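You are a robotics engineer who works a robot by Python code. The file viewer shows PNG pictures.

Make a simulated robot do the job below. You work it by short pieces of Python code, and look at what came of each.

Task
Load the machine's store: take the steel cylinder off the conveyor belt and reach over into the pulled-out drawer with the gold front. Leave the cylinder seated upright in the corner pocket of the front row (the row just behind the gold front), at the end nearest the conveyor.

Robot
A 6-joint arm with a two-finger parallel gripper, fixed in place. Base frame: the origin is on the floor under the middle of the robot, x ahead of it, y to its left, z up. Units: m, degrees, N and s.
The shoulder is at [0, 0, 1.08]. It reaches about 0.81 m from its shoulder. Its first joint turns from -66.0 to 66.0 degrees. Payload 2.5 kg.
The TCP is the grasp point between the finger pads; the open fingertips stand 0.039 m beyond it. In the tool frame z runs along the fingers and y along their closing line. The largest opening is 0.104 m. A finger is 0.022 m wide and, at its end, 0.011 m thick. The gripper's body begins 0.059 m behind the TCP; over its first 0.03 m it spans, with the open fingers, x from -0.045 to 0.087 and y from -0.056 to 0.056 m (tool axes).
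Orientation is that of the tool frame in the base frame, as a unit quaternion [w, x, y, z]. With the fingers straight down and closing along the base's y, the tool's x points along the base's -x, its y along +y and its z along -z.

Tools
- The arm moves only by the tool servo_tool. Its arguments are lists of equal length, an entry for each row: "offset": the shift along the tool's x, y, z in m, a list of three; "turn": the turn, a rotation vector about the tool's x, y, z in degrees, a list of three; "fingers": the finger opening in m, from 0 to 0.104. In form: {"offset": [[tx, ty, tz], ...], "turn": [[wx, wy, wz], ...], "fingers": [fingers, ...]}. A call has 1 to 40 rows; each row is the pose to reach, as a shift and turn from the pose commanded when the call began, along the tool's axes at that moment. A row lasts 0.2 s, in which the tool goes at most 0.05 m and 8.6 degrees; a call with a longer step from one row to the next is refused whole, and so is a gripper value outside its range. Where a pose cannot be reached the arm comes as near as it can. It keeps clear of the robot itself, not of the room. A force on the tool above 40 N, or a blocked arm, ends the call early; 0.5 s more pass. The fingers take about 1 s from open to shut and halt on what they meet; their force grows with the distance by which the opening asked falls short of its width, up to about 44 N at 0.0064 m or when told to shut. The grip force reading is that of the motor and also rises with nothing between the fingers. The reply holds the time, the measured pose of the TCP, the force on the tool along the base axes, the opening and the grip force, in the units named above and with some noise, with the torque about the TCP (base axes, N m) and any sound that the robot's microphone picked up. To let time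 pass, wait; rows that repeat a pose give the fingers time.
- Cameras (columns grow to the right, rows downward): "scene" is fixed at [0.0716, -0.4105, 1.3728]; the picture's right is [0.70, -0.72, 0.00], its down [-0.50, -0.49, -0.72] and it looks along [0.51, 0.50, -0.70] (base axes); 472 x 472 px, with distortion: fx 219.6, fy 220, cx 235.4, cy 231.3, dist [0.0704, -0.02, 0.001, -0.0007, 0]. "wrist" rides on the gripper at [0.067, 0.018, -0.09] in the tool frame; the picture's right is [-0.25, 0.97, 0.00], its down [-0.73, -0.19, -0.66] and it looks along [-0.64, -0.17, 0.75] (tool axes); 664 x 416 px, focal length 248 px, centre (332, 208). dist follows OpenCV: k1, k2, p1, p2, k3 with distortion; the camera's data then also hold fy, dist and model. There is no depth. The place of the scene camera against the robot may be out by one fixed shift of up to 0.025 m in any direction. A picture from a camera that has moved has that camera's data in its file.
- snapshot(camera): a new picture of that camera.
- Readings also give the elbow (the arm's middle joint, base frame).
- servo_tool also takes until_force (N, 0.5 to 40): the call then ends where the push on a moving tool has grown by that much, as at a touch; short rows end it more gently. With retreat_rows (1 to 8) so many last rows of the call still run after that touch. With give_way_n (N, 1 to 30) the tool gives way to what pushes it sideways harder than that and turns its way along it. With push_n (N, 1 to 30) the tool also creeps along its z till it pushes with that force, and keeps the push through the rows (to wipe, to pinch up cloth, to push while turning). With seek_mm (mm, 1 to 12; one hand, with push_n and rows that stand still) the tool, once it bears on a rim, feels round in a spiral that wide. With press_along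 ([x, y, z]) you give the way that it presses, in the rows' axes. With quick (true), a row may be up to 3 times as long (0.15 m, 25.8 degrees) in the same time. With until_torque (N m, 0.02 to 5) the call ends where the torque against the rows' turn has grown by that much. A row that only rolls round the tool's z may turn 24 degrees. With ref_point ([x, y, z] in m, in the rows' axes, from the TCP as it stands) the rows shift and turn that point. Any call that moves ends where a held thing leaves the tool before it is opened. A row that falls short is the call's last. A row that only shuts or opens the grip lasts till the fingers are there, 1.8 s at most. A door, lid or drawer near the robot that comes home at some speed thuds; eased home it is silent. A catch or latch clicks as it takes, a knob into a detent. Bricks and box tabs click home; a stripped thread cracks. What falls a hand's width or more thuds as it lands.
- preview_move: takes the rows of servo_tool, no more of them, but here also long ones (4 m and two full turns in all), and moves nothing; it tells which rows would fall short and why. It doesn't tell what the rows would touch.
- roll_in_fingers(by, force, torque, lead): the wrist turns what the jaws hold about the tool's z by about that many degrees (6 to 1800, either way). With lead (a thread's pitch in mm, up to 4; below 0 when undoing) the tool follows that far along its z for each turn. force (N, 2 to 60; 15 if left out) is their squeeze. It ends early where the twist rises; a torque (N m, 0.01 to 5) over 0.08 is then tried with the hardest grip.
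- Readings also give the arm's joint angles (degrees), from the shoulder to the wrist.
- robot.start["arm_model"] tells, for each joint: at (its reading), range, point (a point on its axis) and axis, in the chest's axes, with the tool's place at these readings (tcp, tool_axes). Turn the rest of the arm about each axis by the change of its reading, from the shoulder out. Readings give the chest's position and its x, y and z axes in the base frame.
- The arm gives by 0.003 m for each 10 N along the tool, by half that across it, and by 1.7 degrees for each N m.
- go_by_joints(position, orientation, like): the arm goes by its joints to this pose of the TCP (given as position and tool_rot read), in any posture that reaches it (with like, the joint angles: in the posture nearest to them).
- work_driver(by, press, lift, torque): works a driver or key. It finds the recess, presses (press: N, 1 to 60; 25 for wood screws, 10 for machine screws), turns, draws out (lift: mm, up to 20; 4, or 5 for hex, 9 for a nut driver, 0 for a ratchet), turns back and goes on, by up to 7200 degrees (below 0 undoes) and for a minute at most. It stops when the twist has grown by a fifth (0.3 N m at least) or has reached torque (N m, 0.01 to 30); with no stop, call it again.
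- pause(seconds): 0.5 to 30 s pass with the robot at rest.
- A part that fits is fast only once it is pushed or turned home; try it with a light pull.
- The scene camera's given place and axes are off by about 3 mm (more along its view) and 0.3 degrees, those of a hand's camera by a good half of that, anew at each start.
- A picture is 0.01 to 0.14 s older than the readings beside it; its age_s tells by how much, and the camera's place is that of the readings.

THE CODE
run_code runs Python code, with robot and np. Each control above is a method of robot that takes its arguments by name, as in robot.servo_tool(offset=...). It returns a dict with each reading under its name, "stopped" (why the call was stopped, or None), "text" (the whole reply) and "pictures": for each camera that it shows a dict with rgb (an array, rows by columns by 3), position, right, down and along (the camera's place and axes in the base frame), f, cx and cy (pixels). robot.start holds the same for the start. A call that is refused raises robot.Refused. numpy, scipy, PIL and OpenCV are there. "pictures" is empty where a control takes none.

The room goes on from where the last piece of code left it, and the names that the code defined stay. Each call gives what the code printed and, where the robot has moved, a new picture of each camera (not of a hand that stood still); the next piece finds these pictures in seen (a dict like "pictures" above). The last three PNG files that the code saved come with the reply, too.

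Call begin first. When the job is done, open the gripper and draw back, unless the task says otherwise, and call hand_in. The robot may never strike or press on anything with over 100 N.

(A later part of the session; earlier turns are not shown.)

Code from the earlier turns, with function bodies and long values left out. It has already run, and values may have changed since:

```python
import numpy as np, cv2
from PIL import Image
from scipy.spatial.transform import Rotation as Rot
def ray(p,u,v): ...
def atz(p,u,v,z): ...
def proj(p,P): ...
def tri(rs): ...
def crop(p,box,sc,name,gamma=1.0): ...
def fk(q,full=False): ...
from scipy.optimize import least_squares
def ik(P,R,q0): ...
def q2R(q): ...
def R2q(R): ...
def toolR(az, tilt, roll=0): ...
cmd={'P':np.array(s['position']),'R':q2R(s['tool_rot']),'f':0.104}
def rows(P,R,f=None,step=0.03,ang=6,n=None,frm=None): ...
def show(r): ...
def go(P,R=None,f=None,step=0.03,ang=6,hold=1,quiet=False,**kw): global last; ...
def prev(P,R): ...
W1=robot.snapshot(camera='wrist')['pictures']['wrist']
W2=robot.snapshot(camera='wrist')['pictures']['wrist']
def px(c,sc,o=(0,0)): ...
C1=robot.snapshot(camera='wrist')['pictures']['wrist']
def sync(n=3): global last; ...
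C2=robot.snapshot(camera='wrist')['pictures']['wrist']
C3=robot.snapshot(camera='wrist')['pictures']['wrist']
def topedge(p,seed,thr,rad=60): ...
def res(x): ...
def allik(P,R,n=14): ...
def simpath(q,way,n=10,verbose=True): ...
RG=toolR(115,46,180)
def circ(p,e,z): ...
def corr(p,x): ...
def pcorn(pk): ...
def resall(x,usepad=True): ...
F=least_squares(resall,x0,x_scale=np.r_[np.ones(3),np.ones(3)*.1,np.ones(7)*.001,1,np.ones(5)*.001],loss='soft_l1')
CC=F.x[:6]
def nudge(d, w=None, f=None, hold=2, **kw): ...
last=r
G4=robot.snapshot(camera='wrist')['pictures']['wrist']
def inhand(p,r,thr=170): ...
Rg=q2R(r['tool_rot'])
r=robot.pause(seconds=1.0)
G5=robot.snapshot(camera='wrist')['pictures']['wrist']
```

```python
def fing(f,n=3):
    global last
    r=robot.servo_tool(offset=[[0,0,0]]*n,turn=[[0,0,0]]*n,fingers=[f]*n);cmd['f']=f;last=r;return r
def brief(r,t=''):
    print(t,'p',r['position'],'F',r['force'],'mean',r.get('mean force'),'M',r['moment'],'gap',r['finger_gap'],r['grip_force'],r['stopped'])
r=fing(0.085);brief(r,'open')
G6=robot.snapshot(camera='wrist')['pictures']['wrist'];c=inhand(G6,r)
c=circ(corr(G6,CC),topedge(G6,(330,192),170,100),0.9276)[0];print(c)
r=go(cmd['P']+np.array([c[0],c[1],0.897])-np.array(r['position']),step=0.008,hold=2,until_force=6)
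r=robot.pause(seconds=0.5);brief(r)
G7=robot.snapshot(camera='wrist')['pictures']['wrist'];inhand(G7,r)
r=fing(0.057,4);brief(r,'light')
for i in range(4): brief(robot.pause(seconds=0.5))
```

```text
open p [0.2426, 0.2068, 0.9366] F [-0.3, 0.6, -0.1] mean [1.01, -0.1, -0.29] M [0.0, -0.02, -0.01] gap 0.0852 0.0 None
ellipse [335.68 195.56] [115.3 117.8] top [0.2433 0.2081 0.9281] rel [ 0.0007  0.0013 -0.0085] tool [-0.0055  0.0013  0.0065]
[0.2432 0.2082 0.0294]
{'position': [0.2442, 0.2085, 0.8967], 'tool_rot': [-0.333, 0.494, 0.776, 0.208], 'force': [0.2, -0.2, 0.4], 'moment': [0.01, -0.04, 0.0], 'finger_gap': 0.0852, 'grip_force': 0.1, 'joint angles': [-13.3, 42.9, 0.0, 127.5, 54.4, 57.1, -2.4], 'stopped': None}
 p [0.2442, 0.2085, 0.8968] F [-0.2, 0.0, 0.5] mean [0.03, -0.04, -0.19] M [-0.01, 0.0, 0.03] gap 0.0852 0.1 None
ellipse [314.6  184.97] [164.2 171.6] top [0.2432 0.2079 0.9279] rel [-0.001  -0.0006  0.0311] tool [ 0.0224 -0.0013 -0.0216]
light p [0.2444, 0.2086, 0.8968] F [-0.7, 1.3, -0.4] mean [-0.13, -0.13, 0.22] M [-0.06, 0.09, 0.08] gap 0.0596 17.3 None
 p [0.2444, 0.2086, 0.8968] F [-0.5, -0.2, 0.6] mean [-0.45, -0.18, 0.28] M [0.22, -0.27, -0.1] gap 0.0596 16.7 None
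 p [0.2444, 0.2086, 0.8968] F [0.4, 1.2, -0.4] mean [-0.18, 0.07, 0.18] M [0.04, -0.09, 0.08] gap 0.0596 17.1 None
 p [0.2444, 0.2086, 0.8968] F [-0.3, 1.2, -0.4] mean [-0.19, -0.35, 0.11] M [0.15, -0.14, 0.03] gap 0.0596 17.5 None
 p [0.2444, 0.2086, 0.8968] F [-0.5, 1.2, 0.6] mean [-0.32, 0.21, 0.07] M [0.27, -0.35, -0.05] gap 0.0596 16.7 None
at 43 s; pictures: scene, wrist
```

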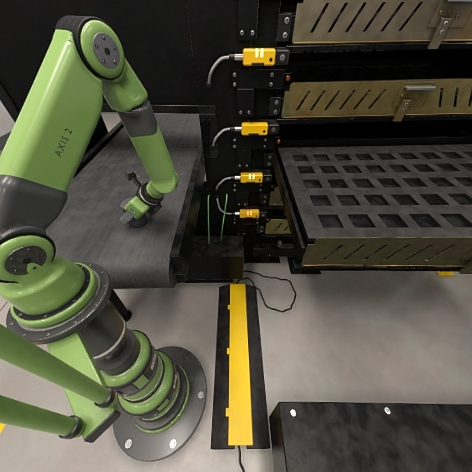

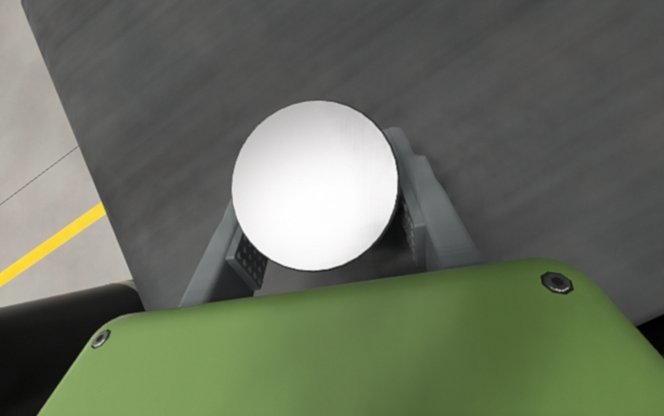

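```python
r=fing(0.0,3);brief(r,'full')
for i in range(3): brief(robot.pause(seconds=0.5))
for i in range(3):
    r=go(cmd['P']+[0,0,0.002],hold=0,quiet=True);brief(r,'up')
    r=robot.pause(seconds=0.5);brief(r,'   ')
    inhand(robot.snapshot(camera='wrist')['pictures']['wrist'],r)
```

```text
full p [0.2444, 0.2086, 0.8968] F [0.6, -1.4, -0.2] mean [-0.16, -0.27, 0.67] M [-0.22, -0.13, -0.11] gap 0.0596 43.3 None
 p [0.2443, 0.2086, 0.8968] F [-0.2, -0.6, 0.3] mean [-0.61, 0.21, 1.42] M [0.3, 0.21, 0.06] gap 0.0596 43.0 None
 p [0.2444, 0.2086, 0.8968] F [-3.0, 2.2, 1.5] mean [-0.58, 0.39, 0.94] M [-0.14, -0.32, 0.12] gap 0.0596 43.2 None
 p [0.2443, 0.2086, 0.8968] F [0.9, -1.3, -0.6] mean [-0.23, -0.41, 0.7] M [0.28, 0.19, 0.0] gap 0.0596 43.2 None
up p [0.2443, 0.2086, 0.8968] F [-0.1, -0.2, -8.7] mean None M [0.27, 0.03, -0.02] gap 0.0596 43.2 None
    p [0.2443, 0.2086, 0.8968] F [0.5, -3.3, -9.1] mean [1.05, -1.75, -8.31] M [0.12, 0.0, 0.0] gap 0.0596 43.5 None
ellipse [314.3  184.96] [164.2 171.5] top [0.2443 0.2091 0.9275] rel [-0.      0.0005  0.0307] tool [ 0.0225  0.0002 -0.0209]
up p [0.2437, 0.2101, 0.898] F [0.5, -0.7, -16.1] mean None M [0.0, 0.01, -0.02] gap 0.0596 42.6 None
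    p [0.2439, 0.2103, 0.898] F [0.2, 0.7, -17.0] mean [0.01, 0.08, -17.38] M [0.03, 0.0, 0.0] gap 0.0596 43.0 None
ellipse [314.3  184.94] [164.2 171.5] top [0.2424 0.2091 0.9276] rel [-0.0015 -0.0012  0.0296] tool [ 0.0211 -0.002  -0.0208]
up p [0.2436, 0.2105, 0.8975] F [-0.5, 0.6, -16.7] mean None M [0.01, -0.03, -0.02] gap 0.0596 42.5 None
    p [0.2436, 0.2106, 0.8974] F [-0.7, -0.1, -16.9] mean [-0.08, -0.13, -16.95] M [-0.01, -0.01, -0.01] gap 0.0596 43.1 None
ellipse [314.3  184.97] [164.2 171.5] top [0.243  0.2098 0.9286] rel [-0.0006 -0.0008  0.0312] tool [ 0.0222 -0.001  -0.022 ]
at 48 s; pictures: scene, wrist
```

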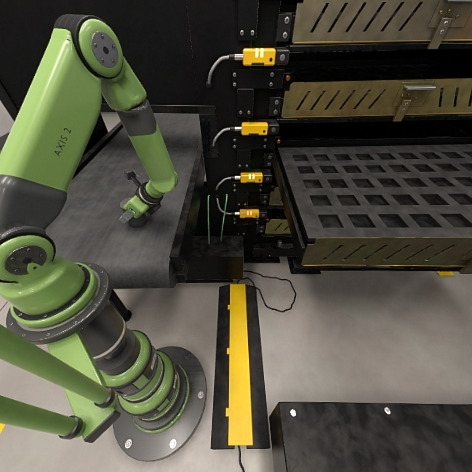

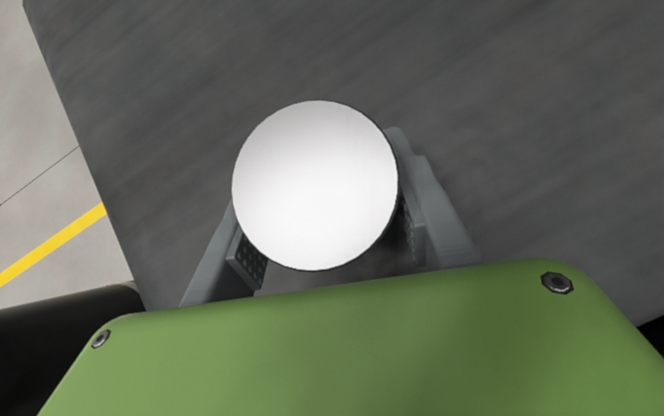

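```python
def chk(t=0.5):
    r=robot.pause(seconds=t);brief(r,'chk');p=robot.snapshot(camera='wrist')['pictures']['wrist']
    e=topedge(p,(314,185),170,110);el=cv2.fitEllipse(e.astype(np.float32));print('   ell',np.round(el[0],2),np.round(el[1],2),'rot err',Rot.from_matrix(q2R(r['tool_rot'])@cmd['R'].T).as_rotvec(degrees=True),'cmd',cmd['P'])
    return r,p
def rel(d,w=(0,0,0),n=10,hold=0,smooth=True,**kw):
    # base-axes shift and turn relative to the robot's own commanded pose
    global last
    R0=cmd['R'];dt=R0.T@np.array(d,float);wt=R0.T@np.array(w,float)
    t=np.arange(1,n+1)/n
    if smooth and n>3: t=0.5*t+0.5*(t-np.sin(2*np.pi*t)/(2*np.pi))
    t=np.r_[t,np.ones(hold)]
    r=robot.servo_tool(offset=[(dt*k).tolist() for k in t],turn=[(wt*k).tolist() for k in t],fingers=[cmd['f']]*len(t),**kw);last=r
    cmd['P']=cmd['P']+d;cmd['R']=Rot.from_rotvec(w,degrees=True).as_matrix()@R0
    brief(r,'rel')
    if r['stopped']: print(r['text'])
    return r
rel([0,0,0.010],n=10);chk();r,p=chk(5)
# refit heights with calibrated camera
for p_,pts in [(C1,[px(c,8,(400,0)) for c in [(202,420),(240,290),(320,188),(420,122),(210,490)]]),(C2,[px(c,2) for c in [(685,194),(655,205),(715,206)]]),(C3,[px(c,2) for c in [(560,203),(600,217),(617,255)]])]:
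    g=least_squares(lambda z:[np.hypot(*(atz(corr(p_,CC),u,v,z[0])[:2]-F.x[6:8]))-0.0298 for u,v in pts],[0.85]);print(g.x,g.fun)
PCc=pcorn(F.x[10:15])
for p_,c,o_ in [(W2,(390,568),(240,0)),(W2,(697,598),(240,0)),(W1,(680,965),(240,10))]:
    o,d=ray(corr(p_,CC),*px(c,6,o_))
    e=PCc[2]-PCc[3];n=np.array([e[1],-e[0],0]);t=((PCc[3]-o)@n)/(d@n);print('floor',o+t*d)
```

```text
rel p [0.2438, 0.2089, 0.9132] F [-0.3, 0.3, -16.1] mean None M [-0.02, -0.01, 0.01] gap 0.0596 42.7 None
chk p [0.2439, 0.209, 0.9132] F [-0.4, -0.4, -17.7] mean [-0.5, -0.02, -17.15] M [0.02, 0.0, -0.05] gap 0.0596 43.1 None
   ell [314.31 184.99] [164.23 171.57] rot err [0.1374 0.2383 0.0006] cmd [0.245  0.2099 0.912 ]
chk p [0.2439, 0.209, 0.9131] F [-0.1, 0.6, -17.2] mean [-0.03, 0.02, -17.32] M [0.02, -0.01, 0.01] gap 0.0596 43.1 None
   ell [314.29 184.98] [164.19 171.55] rot err [0.1374 0.2383 0.0006] cmd [0.245  0.2099 0.912 ]
[0.8524] [ 0.0003  0.0001 -0.0003  0.     -0.    ]
[0.8513] [ 0.0004 -0.0002 -0.0003]
[0.8487] [-0.0001  0.0004 -0.0012]
floor [ 0.69   -0.2951  0.852 ]
floor [ 0.7346 -0.2502  0.8514]
floor [ 0.7127 -0.2723  0.851 ]
at 56 s; pictures: scene, wrist
```

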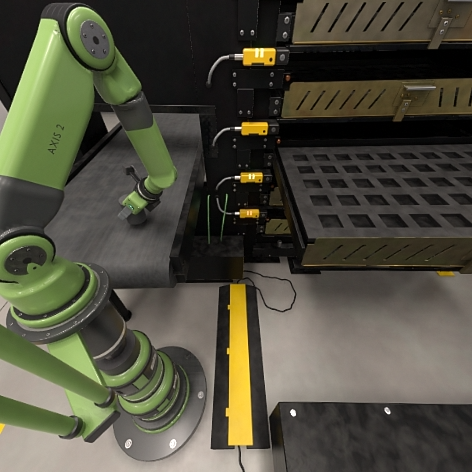

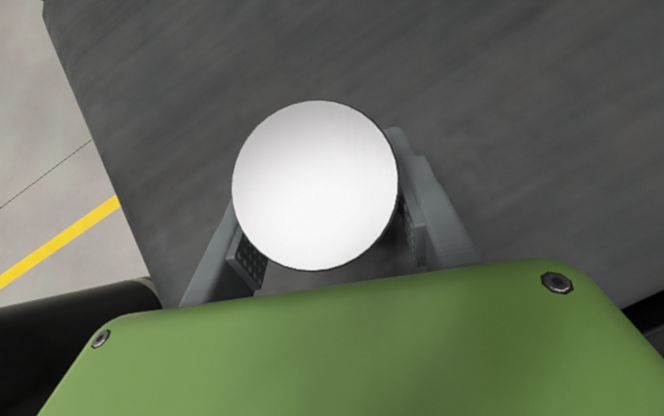

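```python
def goto(P,R,v=0.006,a=1.5,hold=1,**kw):
    d=np.array(P)-cmd['P'];w=Rot.from_matrix(R@cmd['R'].T).as_rotvec(degrees=True)
    n=int(np.ceil(max(np.linalg.norm(d)/v,np.linalg.norm(w)/a,2)));assert n+hold<=40,n
    return rel(d,w,n=n,hold=hold,**kw)
goto([0.275,0.20,0.92],toolR(105,46,180));chk()
goto([0.30,0.19,0.99],toolR(100,46,180),v=0.004);r,p=chk()
q=simpath(np.array(r['joint angles']),[([0.42,0.10,0.99],toolR(70,46,180)),([0.53,-0.04,0.99],toolR(35,46,180)),([0.61,-0.16,0.98],toolR(10,46,180)),([0.6886,-0.2508,0.97],toolR(-8,46,180)),([0.6886,-0.2508,0.90],toolR(-8,46,180))])
```

```text
rel p [0.275, 0.1989, 0.9204] F [0.7, 0.1, -17.1] mean None M [-0.03, 0.01, 0.01] gap 0.0596 43.7 None
chk p [0.2749, 0.199, 0.9202] F [-0.5, 0.0, -17.1] mean [-0.29, 0.43, -17.33] M [-0.05, 0.03, -0.01] gap 0.0596 42.5 None
   ell [314.3  184.98] [164.11 171.55] rot err [-0.033   0.2524  0.1975] cmd [0.275 0.2   0.92 ]
rel p [0.2997, 0.189, 0.9914] F [-0.7, 0.1, -17.7] mean None M [0.05, 0.01, 0.0] gap 0.0596 43.2 None
chk p [0.2996, 0.1891, 0.9913] F [0.8, 0.0, -17.7] mean [-0.11, 0.42, -17.6] M [0.0, 0.0, 0.0] gap 0.0596 43.2 None
   ell [314.28 185.  ] [164.12 171.64] rot err [0.0327 0.0167 0.1385] cmd [0.3  0.19 0.99]
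[0.42 0.1  0.99] [  6.  32.   0. 114.  56.  56.  32.] 0.0
[ 0.53 -0.04  0.99] [ 17.  39.   0. 100.  67.  41.  53.] 0.0
[ 0.61 -0.16  0.98] [22. 50.  0. 79. 60. 28. 85.] 0.0
[ 0.689 -0.251  0.97 ] [ 23.  71.   0.  36.  13.  35. 142.] 0.0
[ 0.689 -0.251  0.9  ] [ 23.  77.   0.  36.  20.  28. 137.] 0.0
min [-5. 28.  0. 36. 13. 27. 20.] max [ 23.  77.   0. 123.  67.  62. 142.] step [2. 3. 0. 7. 6. 3. 6.] worst 0.0
at 63 s; pictures: scene, wrist
```

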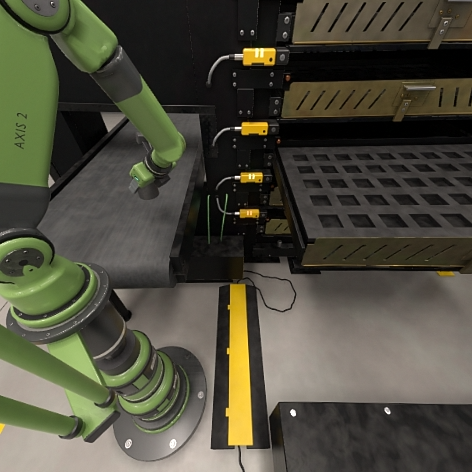

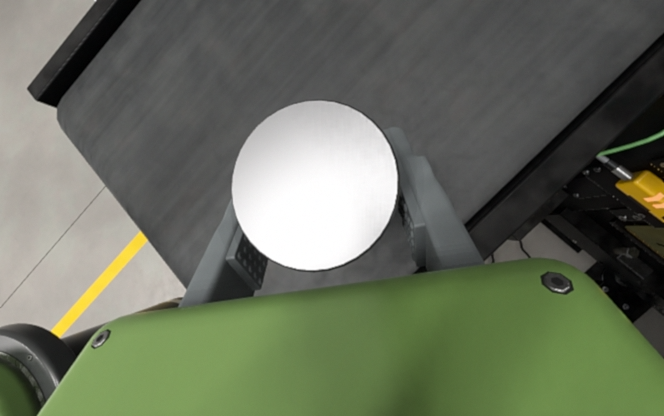

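```python
def ok():
    r,p=chk();e=topedge(p,(314,185),170,110)
    return r['force'][2]<-15 and r['finger_gap']>0.058
for P,az in [([0.42,0.10,0.99],70),([0.53,-0.04,0.99],35),([0.61,-0.16,0.985],10)]:
    r=goto(P,toolR(az,46,180))
    if r['stopped'] or not ok(): break
H1=robot.snapshot(camera='wrist')['pictures']['wrist']
```

```text
rel p [0.4201, 0.1008, 0.9898] F [-0.8, 0.0, -16.4] mean None M [0.01, 0.03, 0.01] gap 0.0596 43.0 None
chk p [0.4202, 0.1009, 0.9899] F [0.0, -0.7, -17.4] mean [0.27, 0.02, -17.32] M [-0.04, -0.01, 0.0] gap 0.0596 43.8 None
   ell [314.32 184.93] [163.86 171.87] rot err [-0.1308  0.376   0.411 ] cmd [0.42 0.1  0.99]
rel p [0.53, -0.0408, 0.9905] F [0.5, 0.0, -17.5] mean None M [-0.01, -0.01, 0.01] gap 0.0596 42.9 None
chk p [0.5298, -0.0406, 0.9904] F [0.1, 0.5, -17.5] mean [0.24, 0.04, -17.41] M [-0.01, 0.02, 0.02] gap 0.0596 42.9 None
   ell [313.72 181.88] [156.76 171.71] rot err [-0.1284  0.257   0.2753] cmd [ 0.53 -0.04  0.99]
rel p [0.6094, -0.159, 0.985] F [-0.6, -0.4, -18.6] mean None M [-0.03, 0.03, 0.02] gap 0.0596 43.1 None
chk p [0.6095, -0.1589, 0.9851] F [0.9, -0.2, -17.3] mean [0.12, -0.19, -17.89] M [-0.01, 0.01, 0.01] gap 0.0596 43.1 None
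   ell [308.3  193.23] [132.09 173.01] rot err [ 0.0022  0.026  -0.0253] cmd [ 0.61  -0.16   0.985]
at 82 s; pictures: scene, wrist
```

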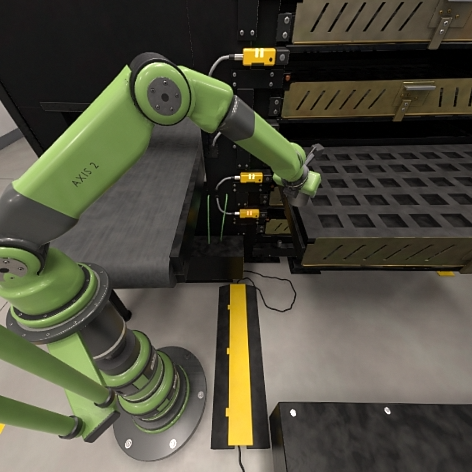

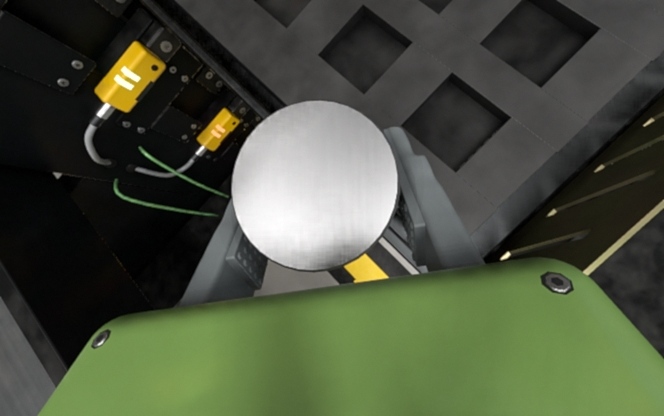

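```python
RP=toolR(-8,46,180)
r=goto([0.63,-0.19,0.975],RP);r,H2=chk()
r=goto([0.675,-0.17,0.955],RP);r,H3=chk()
def overlay(p,name,pts,box=(0,0,664,416),sc=2,gamma=0.6):
    im=p['rgb'][box[1]:box[3],box[0]:box[2]];im=(255*(im/255.)**gamma).astype(np.uint8)
    im=cv2.resize(im,None,fx=sc,fy=sc,interpolation=cv2.INTER_CUBIC)
    for u,v in proj(corr(p,CC),pts):
        cv2.circle(im,(int(round((u-box[0]+.5)*sc)),int(round((v-box[1]+.5)*sc))),2,(255,0,0),-1)
    Image.fromarray(im).save(name)
for p,nm in [(H1,'a.png'),(H2,'b.png'),(H3,'c.png')]:
    uv=proj(corr(p,CC),PCc);print(uv)
    c=uv.mean(0).astype(int);box=(max(c[0]-85,0),max(c[1]-80,0),c[0]+85,c[1]+80);print(box)
    overlay(p,nm,PCc,box,6)
```

```text
rel p [0.6298, -0.1892, 0.9745] F [-0.6, -0.2, -17.0] mean None M [0.0, -0.01, 0.04] gap 0.0596 42.9 None
chk p [0.6297, -0.1892, 0.9746] F [0.1, -0.5, -17.6] mean [-0.43, -0.17, -17.71] M [-0.01, -0.04, 0.03] gap 0.0596 42.9 None
   ell [314.25 203.19] [114.5  184.42] rot err [ 0.1809 -0.0478  0.227 ] cmd [ 0.63  -0.19   0.975]
rel p [0.6743, -0.1704, 0.9555] F [-0.8, 0.5, -17.1] mean None M [-0.02, -0.03, 0.02] gap 0.0596 43.6 None
chk p [0.6743, -0.1702, 0.9554] F [-0.3, 0.2, -17.9] mean [0.02, -0.37, -17.17] M [-0.01, -0.03, -0.01] gap 0.0596 43.5 None
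   ell [314.39 206.34] [105.36 185.7 ] rot err [0.1987 0.2074 0.2281] cmd [ 0.675 -0.17   0.955]
[[453.1051 171.8571]
 [398.8519 125.8676]
 [449.0968  73.1528]
 [507.2779 117.5123]]
(np.int64(367), np.int64(42), np.int64(537), np.int64(202))
[[413.2481 173.1797]
 [347.7195 144.5813]
 [378.7841  81.261 ]
 [446.5698 106.4436]]
(np.int64(311), np.int64(46), np.int64(481), np.int64(206))
[[463.8508 214.922 ]
 [385.6927 179.5902]
 [421.6363 107.2265]
 [502.879  138.0898]]
(np.int64(358), np.int64(79), np.int64(528), np.int64(239))
at 89 s; pictures: scene, wrist, a.png, b.png, c.png
```

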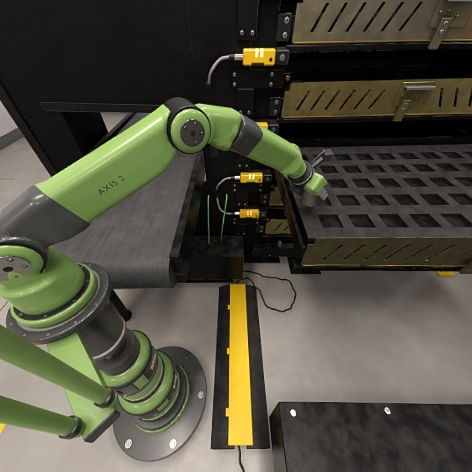

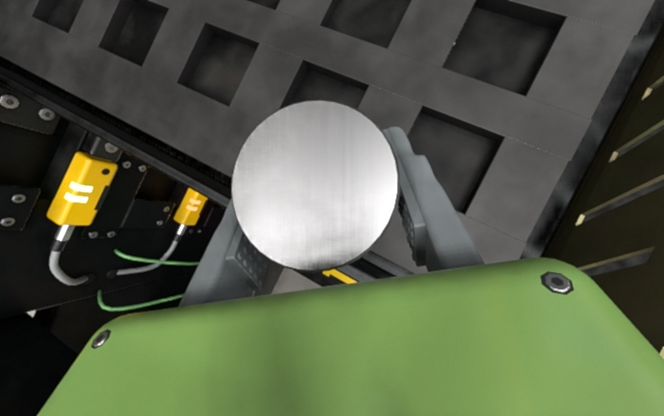

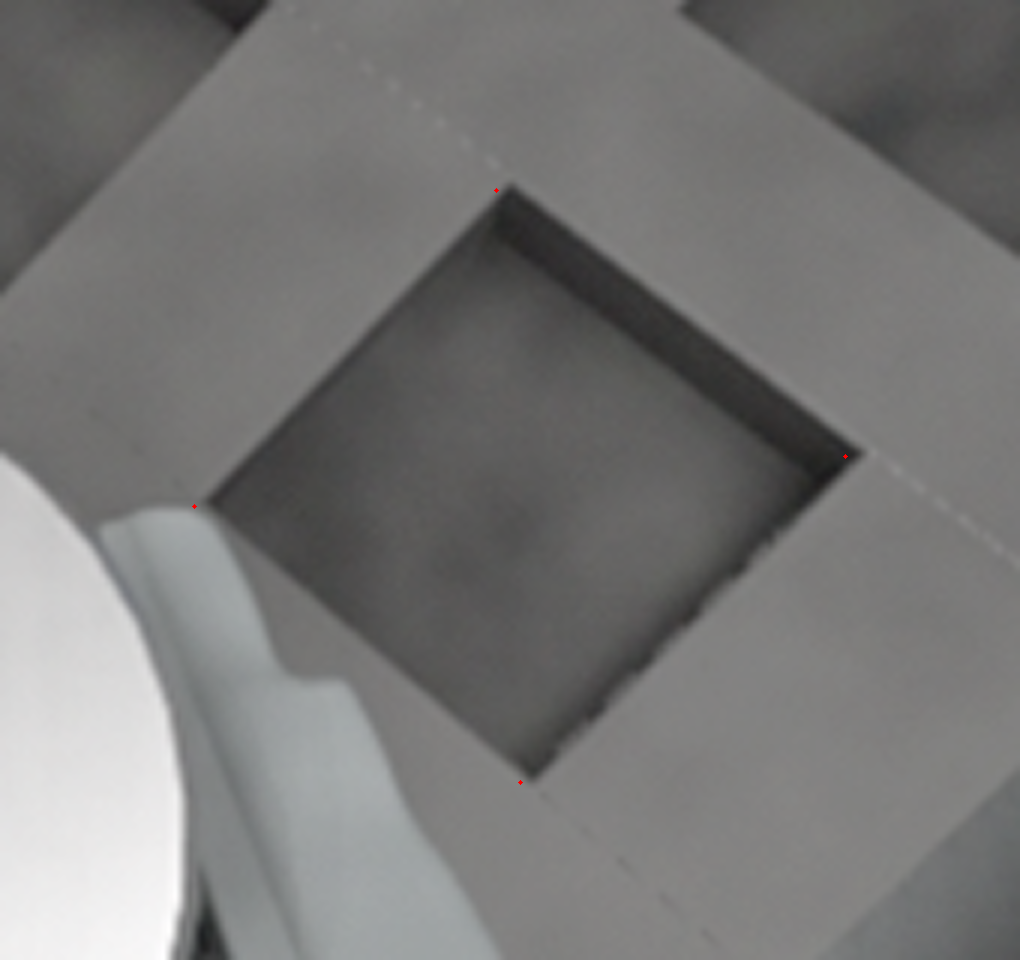

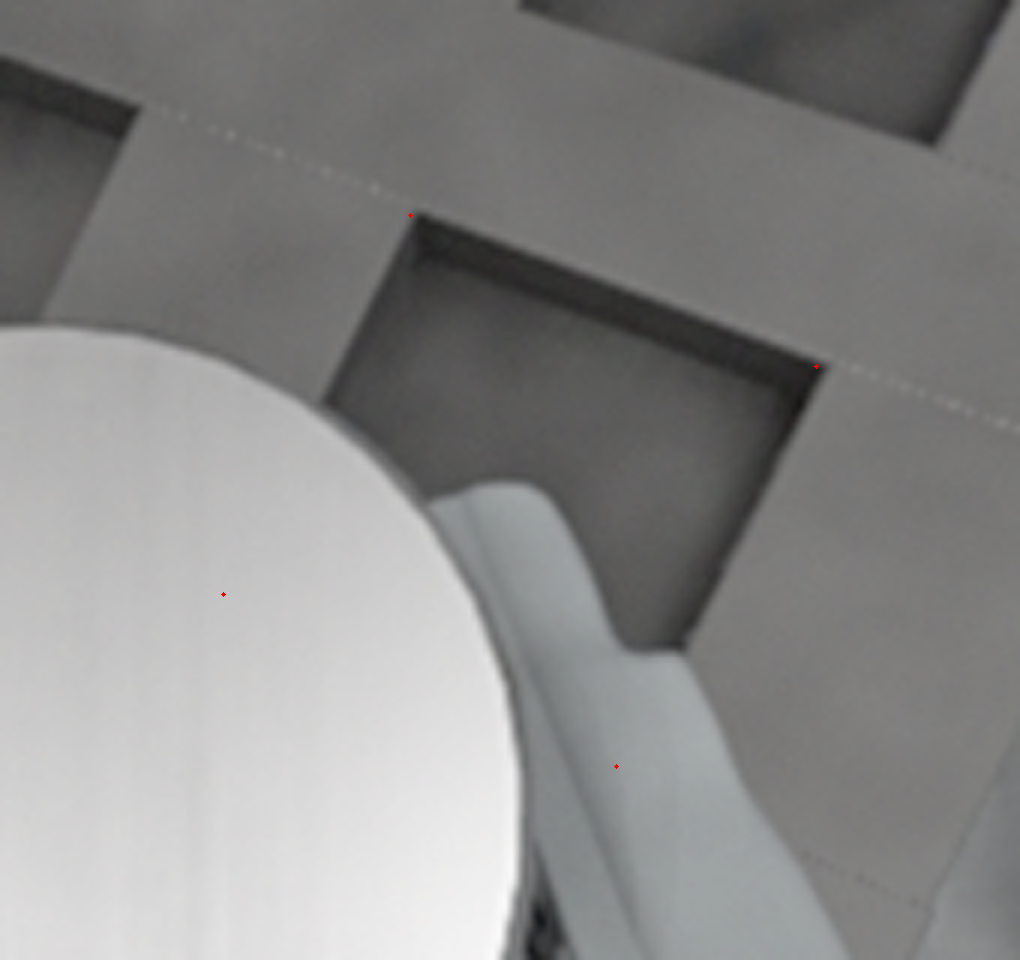

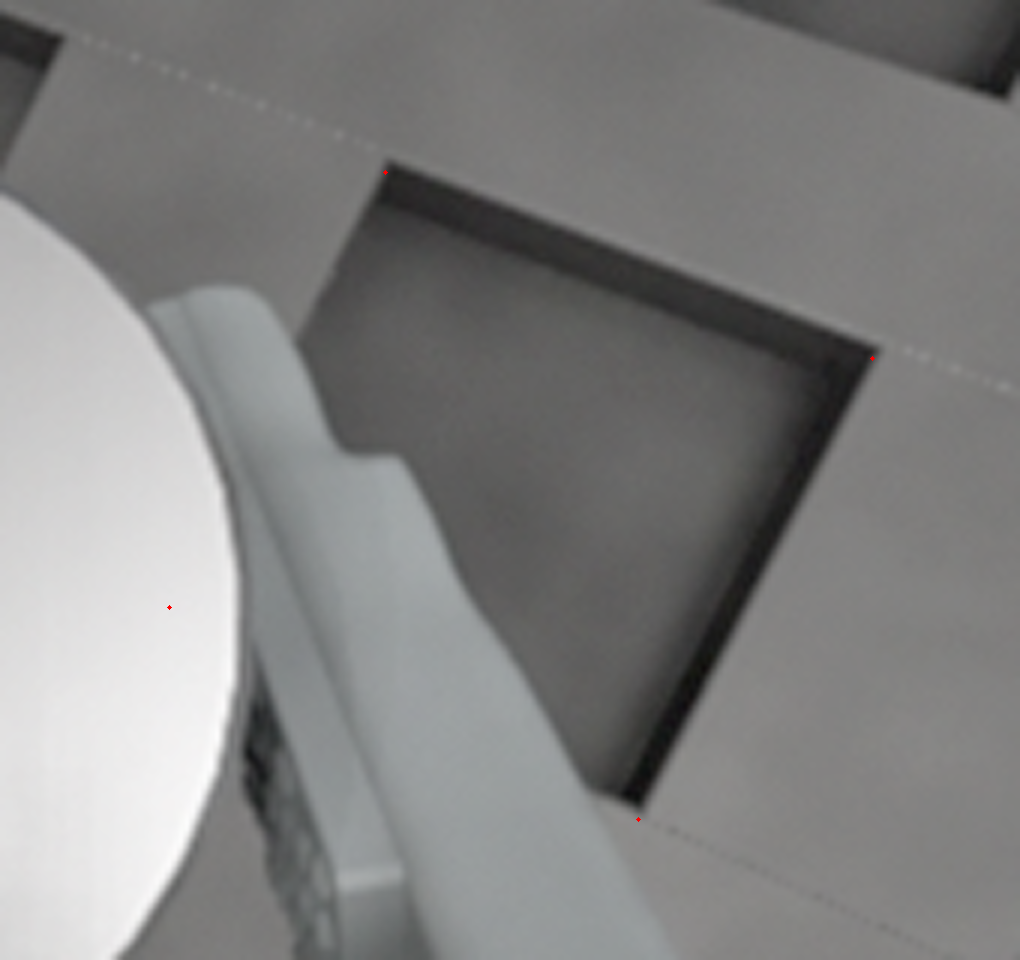

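```python
obs=[(H1,(367,42),{0:(533,780),1:(206,502),2:(511,183),3:(865,453)}),(H2,(311,46),{2:(416,211),3:(828,366)}),(H3,(358,79),{0:(641,808),2:(390,159),3:(881,350)})]
for p,o_,d in obs:
    for z in (0.8627,):
        off=[atz(corr(p,CC),*px(c,6,o_),z)-PCc[k] for k,c in d.items()];print(np.array(off)[:,:2].round(4).tolist())
def rr(pk):
    out=[]
    for p,o_,d in obs:
        uv=proj(corr(p,CC),pcorn(pk))
        for k,c in d.items(): out+=list(uv[k]-px(c,6,o_))
    return out
g=least_squares(rr,F.x[10:15],x_scale=[.001,.001,.001,1,.001]);print(g.x,np.round(g.fun,1))
print('cam in tool',q2R(r['tool_rot']).T@(H3['position']-np.array(r['position'])))
TG=np.array([0.6893,-0.2518])
r=goto([TG[0],TG[1],0.955],RP,v=0.005);r,H4=chk()
r=goto([TG[0],TG[1],0.923],RP,v=0.003,until_force=6);r,H5=chk()
```

```text
[[0.0003, -0.0018], [0.0005, -0.0018], [0.0009, -0.0022], [0.0003, -0.0026]]
[[0.0001, -0.001], [-0.0007, -0.0014]]
[[0.0011, -0.0008], [0.0014, -0.0012], [0.0005, -0.0013]]
[ 0.6901 -0.2531  0.8598 44.8574  0.0653] [-0.7  0.1 -0.5  0.  -0.6  0.5 -1.3  0.3  0.8 -0.8  0.2 -1.1  0.7  0.1
  0.7  0.3  0.2 -0.4]
cam in tool [ 0.067   0.0177 -0.0871]
rel p [0.6907, -0.2514, 0.9551] F [1.3, -0.4, -17.9] mean None M [0.02, 0.05, 0.01] gap 0.0596 42.9 None
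chk p [0.6909, -0.2513, 0.9546] F [0.5, 0.4, -17.2] mean [-0.03, -0.11, -17.34] M [0.01, 0.0, -0.01] gap 0.0596 43.2 None
   ell [314.34 191.77] [139.87 177.23] rot err [0.1987 0.2074 0.2281] cmd [ 0.6893 -0.2518  0.955 ]
rel p [0.6897, -0.2509, 0.9238] F [-0.4, -0.4, -17.2] mean None M [0.01, -0.02, -0.01] gap 0.0596 43.3 None
chk p [0.6896, -0.251, 0.9238] F [-0.7, -0.2, -18.0] mean [-0.21, 0.39, -17.73] M [-0.02, 0.01, -0.03] gap 0.0596 43.2 None
   ell [314.2 201.6] [114.61 187.75] rot err [0.1541 0.2105 0.3334] cmd [ 0.6893 -0.2518  0.923 ]
at 96 s; pictures: scene, wrist
```

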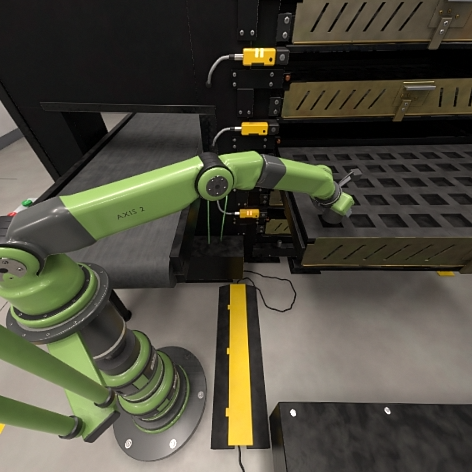

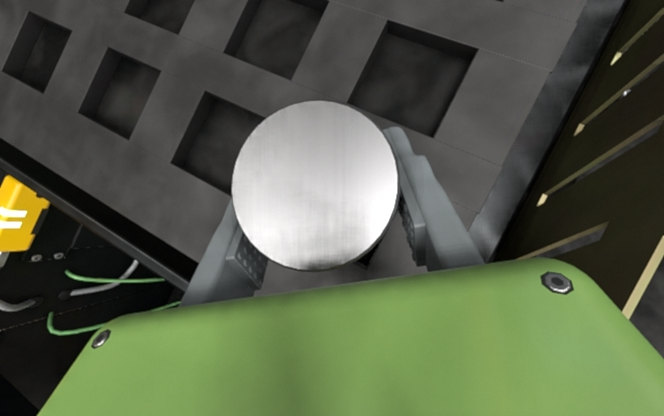

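```python
for i in range(3):
    r=robot.snapshot(camera='wrist');p=r['pictures']['wrist'];print(r.get('position'),p['position'],p['along'])
crop(H5,(150,0,500,300),4,'a.png',0.55)
crop(H3,(270,0,600,230),4,'b.png',0.55)
```

```text
None [ 0.6704 -0.268   1.0323] [ 0.1182  0.1551 -0.9808]
None [ 0.6704 -0.268   1.0323] [ 0.1182  0.1551 -0.9808]
None [ 0.6704 -0.268   1.0323] [ 0.1182  0.1551 -0.9808]
at 96 s; pictures: a.png, b.png
```

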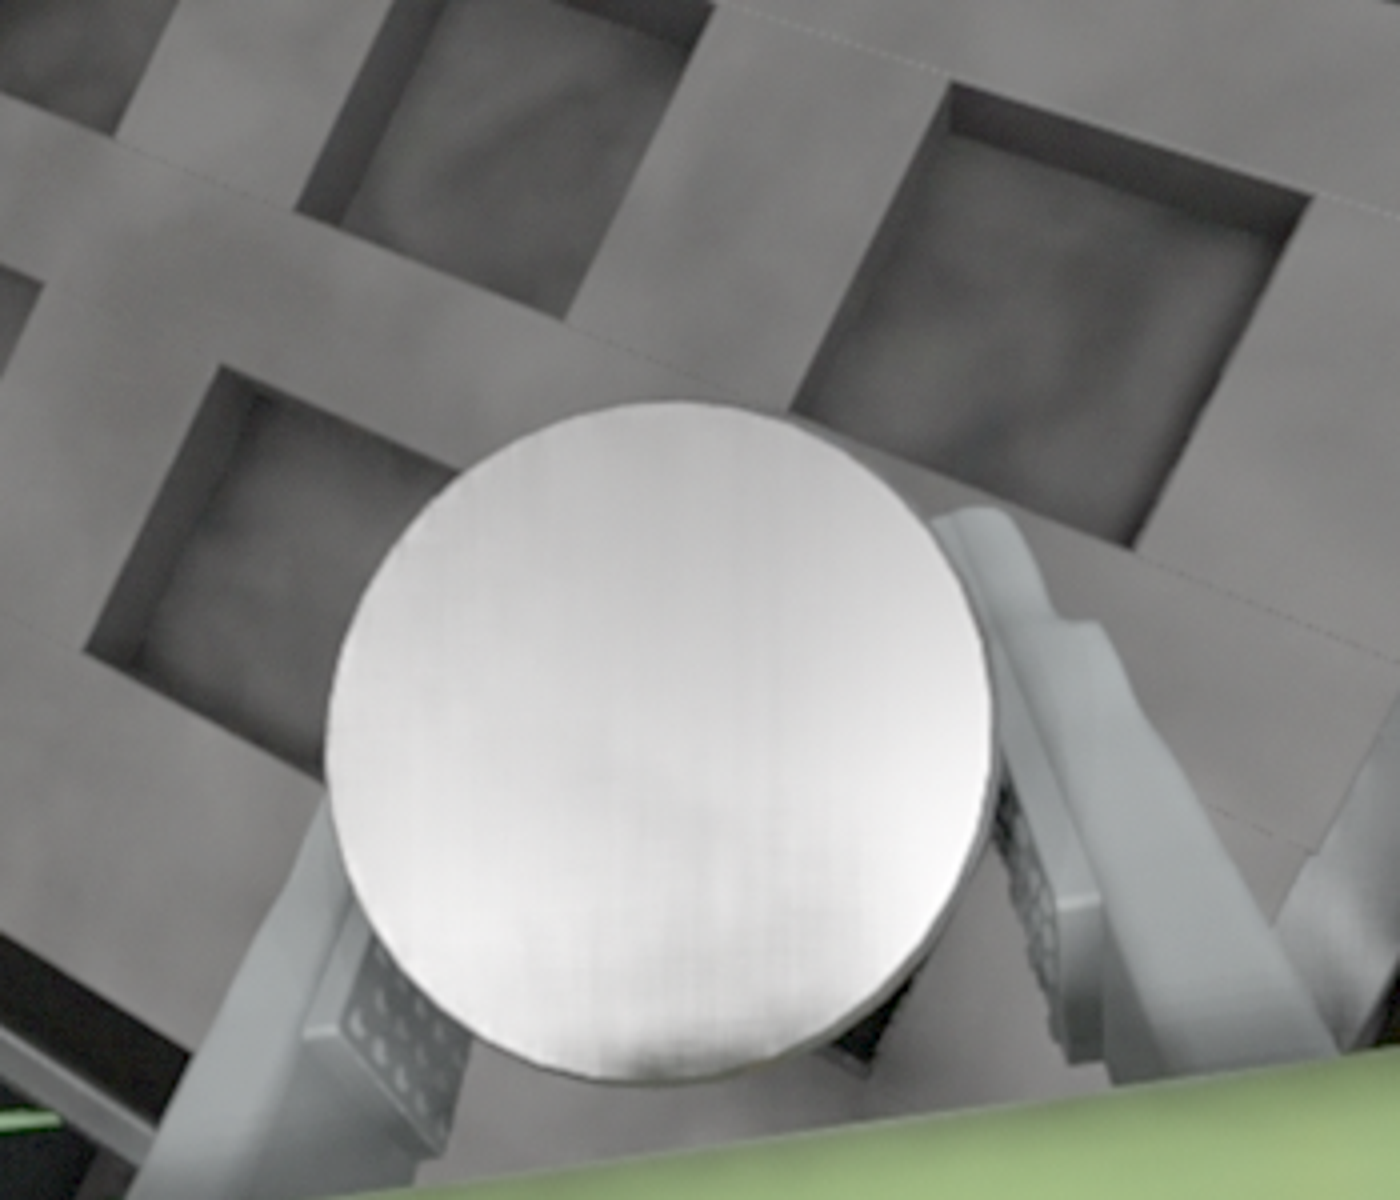

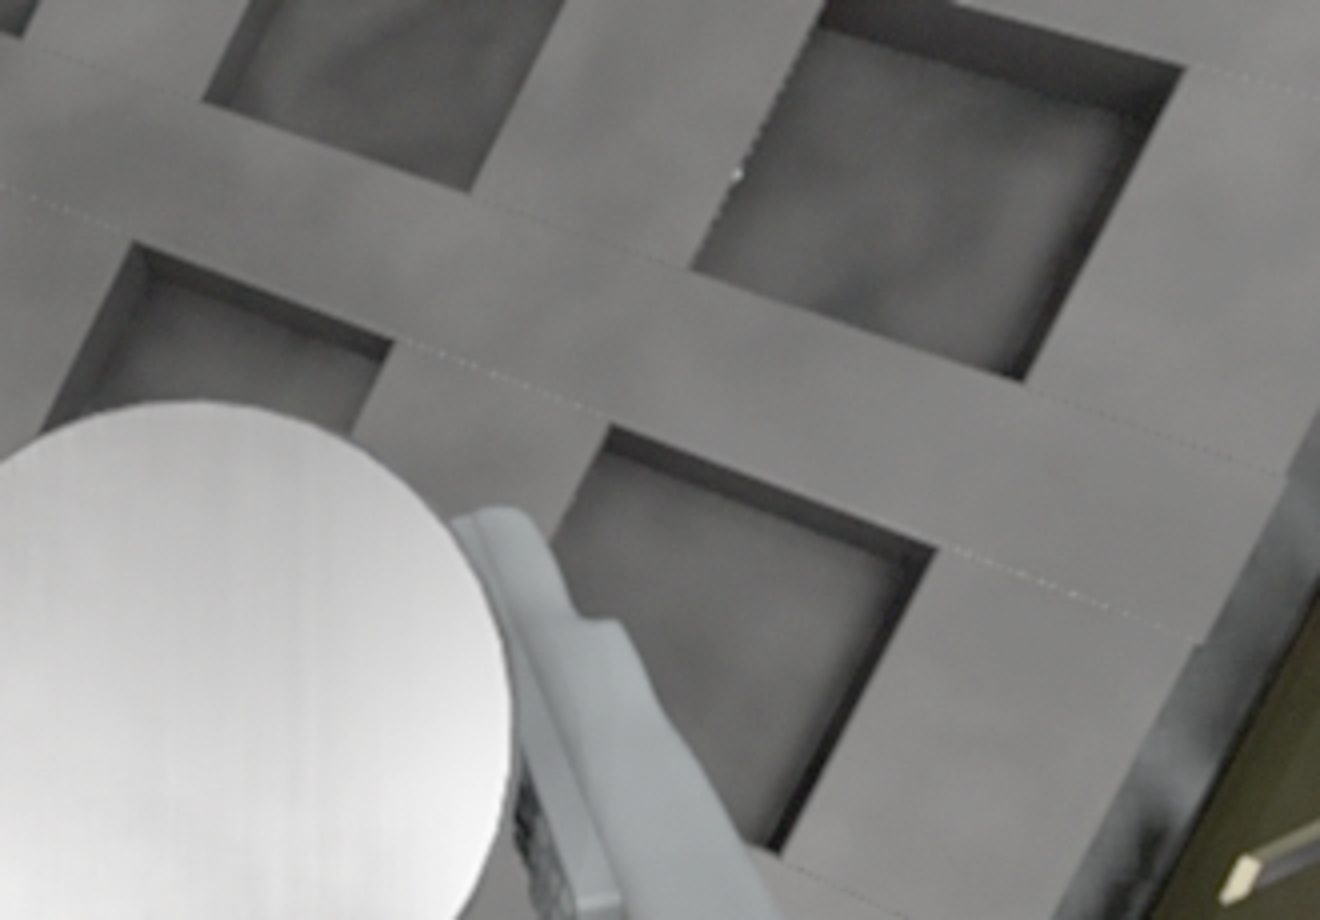

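```python
U=np.array([np.cos(np.radians(45)),np.sin(np.radians(45)),0]);V=np.array([U[1],-U[0],0])
pc=corr(H5,CC)
for z in (0.860,0.8627):
    f_=lambda c:np.array([atz(pc,*px(c,4,(150,0)),z)@U,atz(pc,*px(c,4,(150,0)),z)@V])
    A=np.array([f_(c) for c in [(787,412),(951,80),(1314,197),(1134,552)]]);B=np.array([f_(c) for c in [(220,362),(460,470),(82,651),(325,782)]]);N=f_((867,1078))
    print(z,A.tolist(),B.tolist(),N,sep='\n')
    cu,cv=A[:,0].mean(),B[:,1].mean();print('centre',cu,cv,cu*U+cv*V,'near corner rel',N-[cu,cv])
e=topedge(G7,(314,185),170,110)
g=least_squares(lambda x:[np.hypot(*(atz(pc,u,v,x[2])[:2]-x[:2]))-0.0293 for u,v in e],[0.69,-0.25,0.955],loss='soft_l1',f_scale=0.0003);print('cyl top',g.x,g.x@U,g.x@V)
# wall depth
for a,b in [((951,80),(946,132)),((220,362),(262,398))]:
    Pa=atz(pc,*px(a,4,(150,0)),0.8615);print(tri([(Pa,np.array([0,0,1.])),ray(pc,*px(b,4,(150,0)))]))
print(last['position'],Rot.from_matrix(q2R(last['tool_rot'])@toolR(-8,46,180).T).as_rotvec(degrees=True))
Rgrasp=q2R([-0.333,0.494,0.776,0.208]);ax=q2R(last['tool_rot'])@Rgrasp.T@[0,0,1];print('cyl axis',ax)
```

```text
0.86
[[0.34212609306268305, 0.733664565445585], [0.34197439529592627, 0.7993379309040142], [0.27616040823570714, 0.7993237473595729], [0.27630058010729025, 0.7337649810431649]]
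[[0.45543547141480273, 0.6999596611486119], [0.3961073954469568, 0.6999459522675322], [0.4557321951898343, 0.634381370132223], [0.3931422918803123, 0.6343899356258198]]
[0.2766 0.6338]
centre 0.30914036917540166 0.6671692297935468 [ 0.6904 -0.2532  0.    ] near corner rel [-0.0326 -0.0333]
0.8627
[[0.3412099394992968, 0.732607896248988], [0.34106059862933386, 0.7972609082256096], [0.2762691498596343, 0.7972469450479617], [0.27640714390987053, 0.7327067517102188]]
[[0.4527588535000619, 0.699426658071656], [0.39435254556496685, 0.6994131621826236], [0.45305096713923615, 0.6348672433851537], [0.3914335101985285, 0.6348756757984498]]
[0.2767 0.6343]
centre 0.3087367079745339 0.6671456848594708 [ 0.6901 -0.2534  0.    ] near corner rel [-0.0321 -0.0328]
cyl top [ 0.6911 -0.2528  0.9522] 0.30991163928552906 0.6673832973386169
(array([ 0.8059, -0.3227,  0.8493]), [0.00025361131033779994, 0.0002536113103376137])
(array([ 0.8155, -0.1735,  0.8478]), [0.0003267262463957198, 0.0003267262463956298])
[0.6897, -0.2509, 0.9238] [0.1987 0.2074 0.2281]
cyl axis [0.0084 0.0021 1.    ]
at 96 s; pictures: none, as the robot has not moved
```

```python
r=rel([-0.0003,-0.0003,-0.008],w=(0.1,-0.4,0),n=6,hold=1,until_force=5);r,H6=chk()
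if not r['stopped']:
    r=rel([0,0,-0.012],n=14,smooth=False,hold=1,until_force=4);r,H7=chk()
```

```text
rel p [0.6891, -0.2525, 0.9148] F [0.2, 0.6, -17.8] mean None M [0.0, -0.02, 0.02] gap 0.0596 42.8 None
chk p [0.6891, -0.2524, 0.9148] F [1.1, 0.2, -16.9] mean [-0.35, 0.38, -16.93] M [0.03, -0.01, 0.0] gap 0.0596 42.8 None
   ell [314.64 199.67] [119.14 185.18] rot err [0.0529 0.6102 0.3341] cmd [ 0.689  -0.2521  0.915 ]
rel p [0.6889, -0.2511, 0.9027] F [-0.2, -0.6, -17.1] mean None M [0.01, -0.01, -0.01] gap 0.0596 43.5 None
chk p [0.689, -0.2508, 0.9025] F [-0.4, -0.4, -17.2] mean [0.04, -0.19, -17.02] M [0.02, -0.01, -0.03] gap 0.0596 43.3 None
   ell [314.17 203.69] [108.41 191.29] rot err [0.0529 0.6102 0.3341] cmd [ 0.689  -0.2521  0.903 ]
at 102 s; pictures: scene, wrist
```

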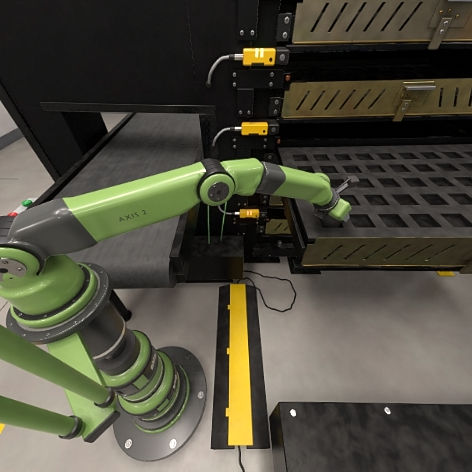

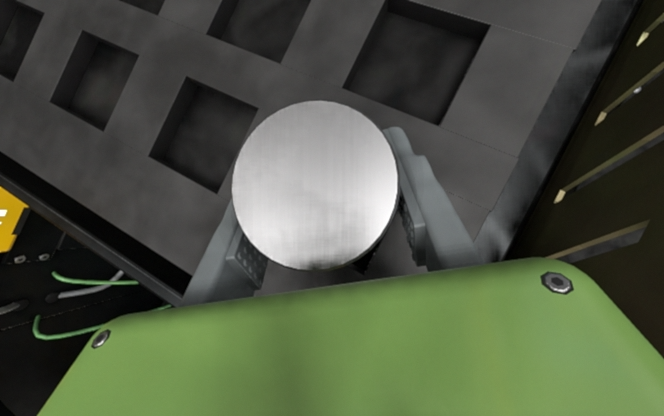

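```python
for i in range(8):
    r=rel([0,0,-0.0015],n=2,smooth=False,hold=1,until_force=10)
    r=robot.pause(seconds=0.5);brief(r,'   ')
    if r['mean force'][2]>-5: break
r,H8=chk()
```

```text
rel p [0.6888, -0.2507, 0.9016] F [0.0, 0.5, -17.8] mean None M [0.04, 0.02, -0.03] gap 0.0596 43.2 None
    p [0.6888, -0.2506, 0.9017] F [0.5, 0.4, -16.6] mean [-0.03, 0.37, -17.78] M [0.03, -0.01, 0.0] gap 0.0596 43.0 None
rel p [0.689, -0.2513, 0.9011] F [0.3, 0.2, -17.0] mean None M [-0.02, -0.03, -0.02] gap 0.0596 43.3 None
    p [0.689, -0.2514, 0.9012] F [0.7, 0.7, -18.2] mean [-0.29, 0.03, -17.49] M [0.0, 0.03, -0.02] gap 0.0596 43.4 None
rel p [0.6902, -0.2508, 0.8984] F [0.5, 0.1, -17.4] mean None M [0.03, -0.01, 0.02] gap 0.0596 42.7 None
    p [0.6902, -0.2509, 0.8984] F [-0.8, 0.6, -18.6] mean [-0.13, -0.07, -17.43] M [0.01, 0.03, 0.01] gap 0.0596 43.4 None
rel p [0.6887, -0.2527, 0.8984] F [-0.2, 0.4, -18.0] mean None M [-0.02, 0.0, -0.01] gap 0.0596 43.1 None
    p [0.6887, -0.2525, 0.8983] F [0.2, -0.5, -17.8] mean [0.09, 0.03, -17.65] M [0.0, 0.0, -0.03] gap 0.0596 43.3 None
rel p [0.6887, -0.2516, 0.8968] F [-0.2, 0.0, -16.5] mean None M [-0.01, -0.01, -0.02] gap 0.0596 43.3 None
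    p [0.6888, -0.2516, 0.8968] F [-0.1, 0.5, -16.6] mean [-0.09, -0.15, -16.38] M [-0.04, -0.04, -0.02] gap 0.0596 42.6 None
rel p [0.6888, -0.2519, 0.8967] F [0.6, 1.2, -13.7] mean None M [-0.03, -0.15, 0.02] gap 0.0596 43.3 None
    p [0.6887, -0.2518, 0.8966] F [0.3, 1.0, -13.2] mean [0.62, 0.15, -13.3] M [-0.03, -0.12, 0.01] gap 0.0596 43.3 None
rel p [0.6887, -0.2518, 0.8966] F [-0.4, 0.5, -9.1] mean None M [-0.04, -0.2, 0.03] gap 0.0596 42.9 None
    p [0.6886, -0.2518, 0.8966] F [0.2, 0.5, -10.4] mean [0.45, 1.05, -9.84] M [-0.08, -0.22, 0.03] gap 0.0596 43.0 None
rel p [0.6886, -0.2518, 0.8966] F [1.1, 2.1, -6.5] mean None M [-0.11, -0.26, -0.01] gap 0.0596 42.9 None
    p [0.6886, -0.2518, 0.8966] F [0.0, 0.7, -6.2] mean [0.59, 1.1, -6.16] M [-0.18, -0.08, -0.03] gap 0.0596 43.2 None
chk p [0.6886, -0.2518, 0.8966] F [2.2, 0.8, -5.4] mean [1.05, 1.1, -5.9] M [-0.01, -0.28, 0.07] gap 0.0596 43.0 None
   ell [310.71 209.07] [ 88.56 199.97] rot err [-0.0879  0.1072  0.2863] cmd [ 0.689  -0.2521  0.891 ]
at 114 s; pictures: scene, wrist
```

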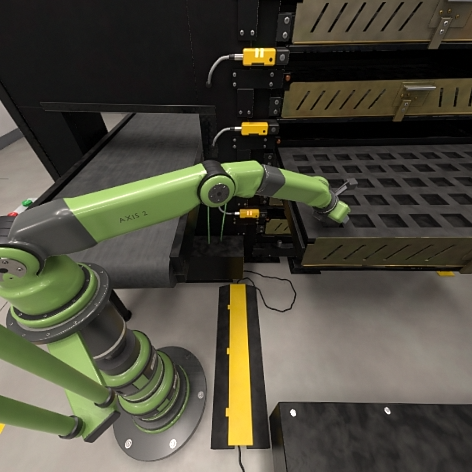

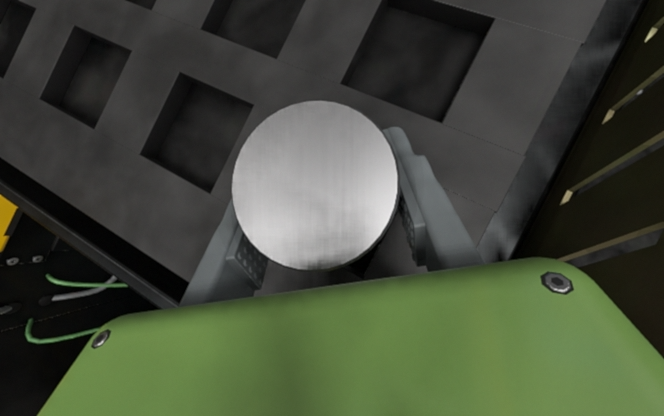

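```python
r=rel([0,0,-0.0015],n=2,smooth=False,hold=1,until_force=10);r,H9=chk()
r=fing(0.066,4);brief(r,'open');print(r['text'])
r=robot.pause(seconds=1.0);brief(r)
H10=robot.snapshot(camera='wrist')['pictures']['wrist']
crop(H9,(170,60,490,310),3,'a.png',0.6);crop(H10,(170,60,490,310),3,'b.png',0.6)
```

```text
rel p [0.6876, -0.2513, 0.8964] F [-0.7, -0.8, -9.5] mean None M [-0.02, -0.14, -0.02] gap 0.0596 42.8 stopped in row 3: the force on the tool changed by as much as was asked; the commanded pose now lies on the row's line, as far along as the tool got
clock: 115.7
position: [0.6876, -0.2513, 0.8964]
tool_rot: [0.026, 0.918, -0.062, 0.392]
force: [-0.7, -0.8, -9.5]
moment: [-0.02, -0.14, -0.02]
finger_gap: 0.0596
grip_force: 42.8
joint angles: [23.2, 77.5, 0.0, 36.4, 22.1, 27.2, 135.4]
elbow: [0.3009, -0.1305, 1.1239]
joints allow a turn about the tool's z of: [30.0, -310.0]
chest position: [0.0007, -0.0006, 1.0784]
chest axes: [[1.0, 0.0, -0.0002], [0.0, 1.0, 0.0], [0.0002, 0.0, 1.0]]
stopped in row 3: the force on the tool changed by as much as was asked; the commanded pose now lies on the row's line, as far along as the tool got
chk p [0.6876, -0.2513, 0.8964] F [-1.2, 1.0, -12.5] mean [-1.51, 0.25, -11.56] M [-0.04, -0.08, -0.02] gap 0.0596 42.8 None
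   ell [314.43 193.46] [135.31 177.97] rot err [-0.0848  0.1521  0.2935] cmd [ 0.689  -0.2521  0.8895]
open p [0.6869, -0.2523, 0.8947] F [0.9, -0.4, 0.0] mean [-0.41, -0.03, -1.53] M [-0.01, 0.0, 0.02] gap 0.066 0.1 None
clock: 118.5
position: [0.6869, -0.2523, 0.8947]
tool_rot: [0.026, 0.918, -0.062, 0.392]
force: [0.9, -0.4, 0.0]
mean force: [-0.41, -0.03, -1.53]
moment: [-0.01, 0.0, 0.02]
finger_gap: 0.066
grip_force: 0.1
joint angles: [23.2, 77.3, 0.0, 37.1, 22.9, 26.7, 134.7]
elbow: [0.3031, -0.129, 1.1229]
joints allow a turn about the tool's z of: [30.0, -300.0]
chest position: [0.0005, -0.0006, 1.0784]
chest axes: [[1.0, 0.0, 0.0], [0.0, 1.0, 0.0], [0.0, 0.0, 1.0]]
 p [0.687, -0.2522, 0.8952] F [0.6, 0.2, -1.2] mean [-0.37, 0.21, -0.02] M [-0.01, -0.03, 0.02] gap 0.066 0.2 None
at 120 s; pictures: scene, wrist, a.png, b.png
```

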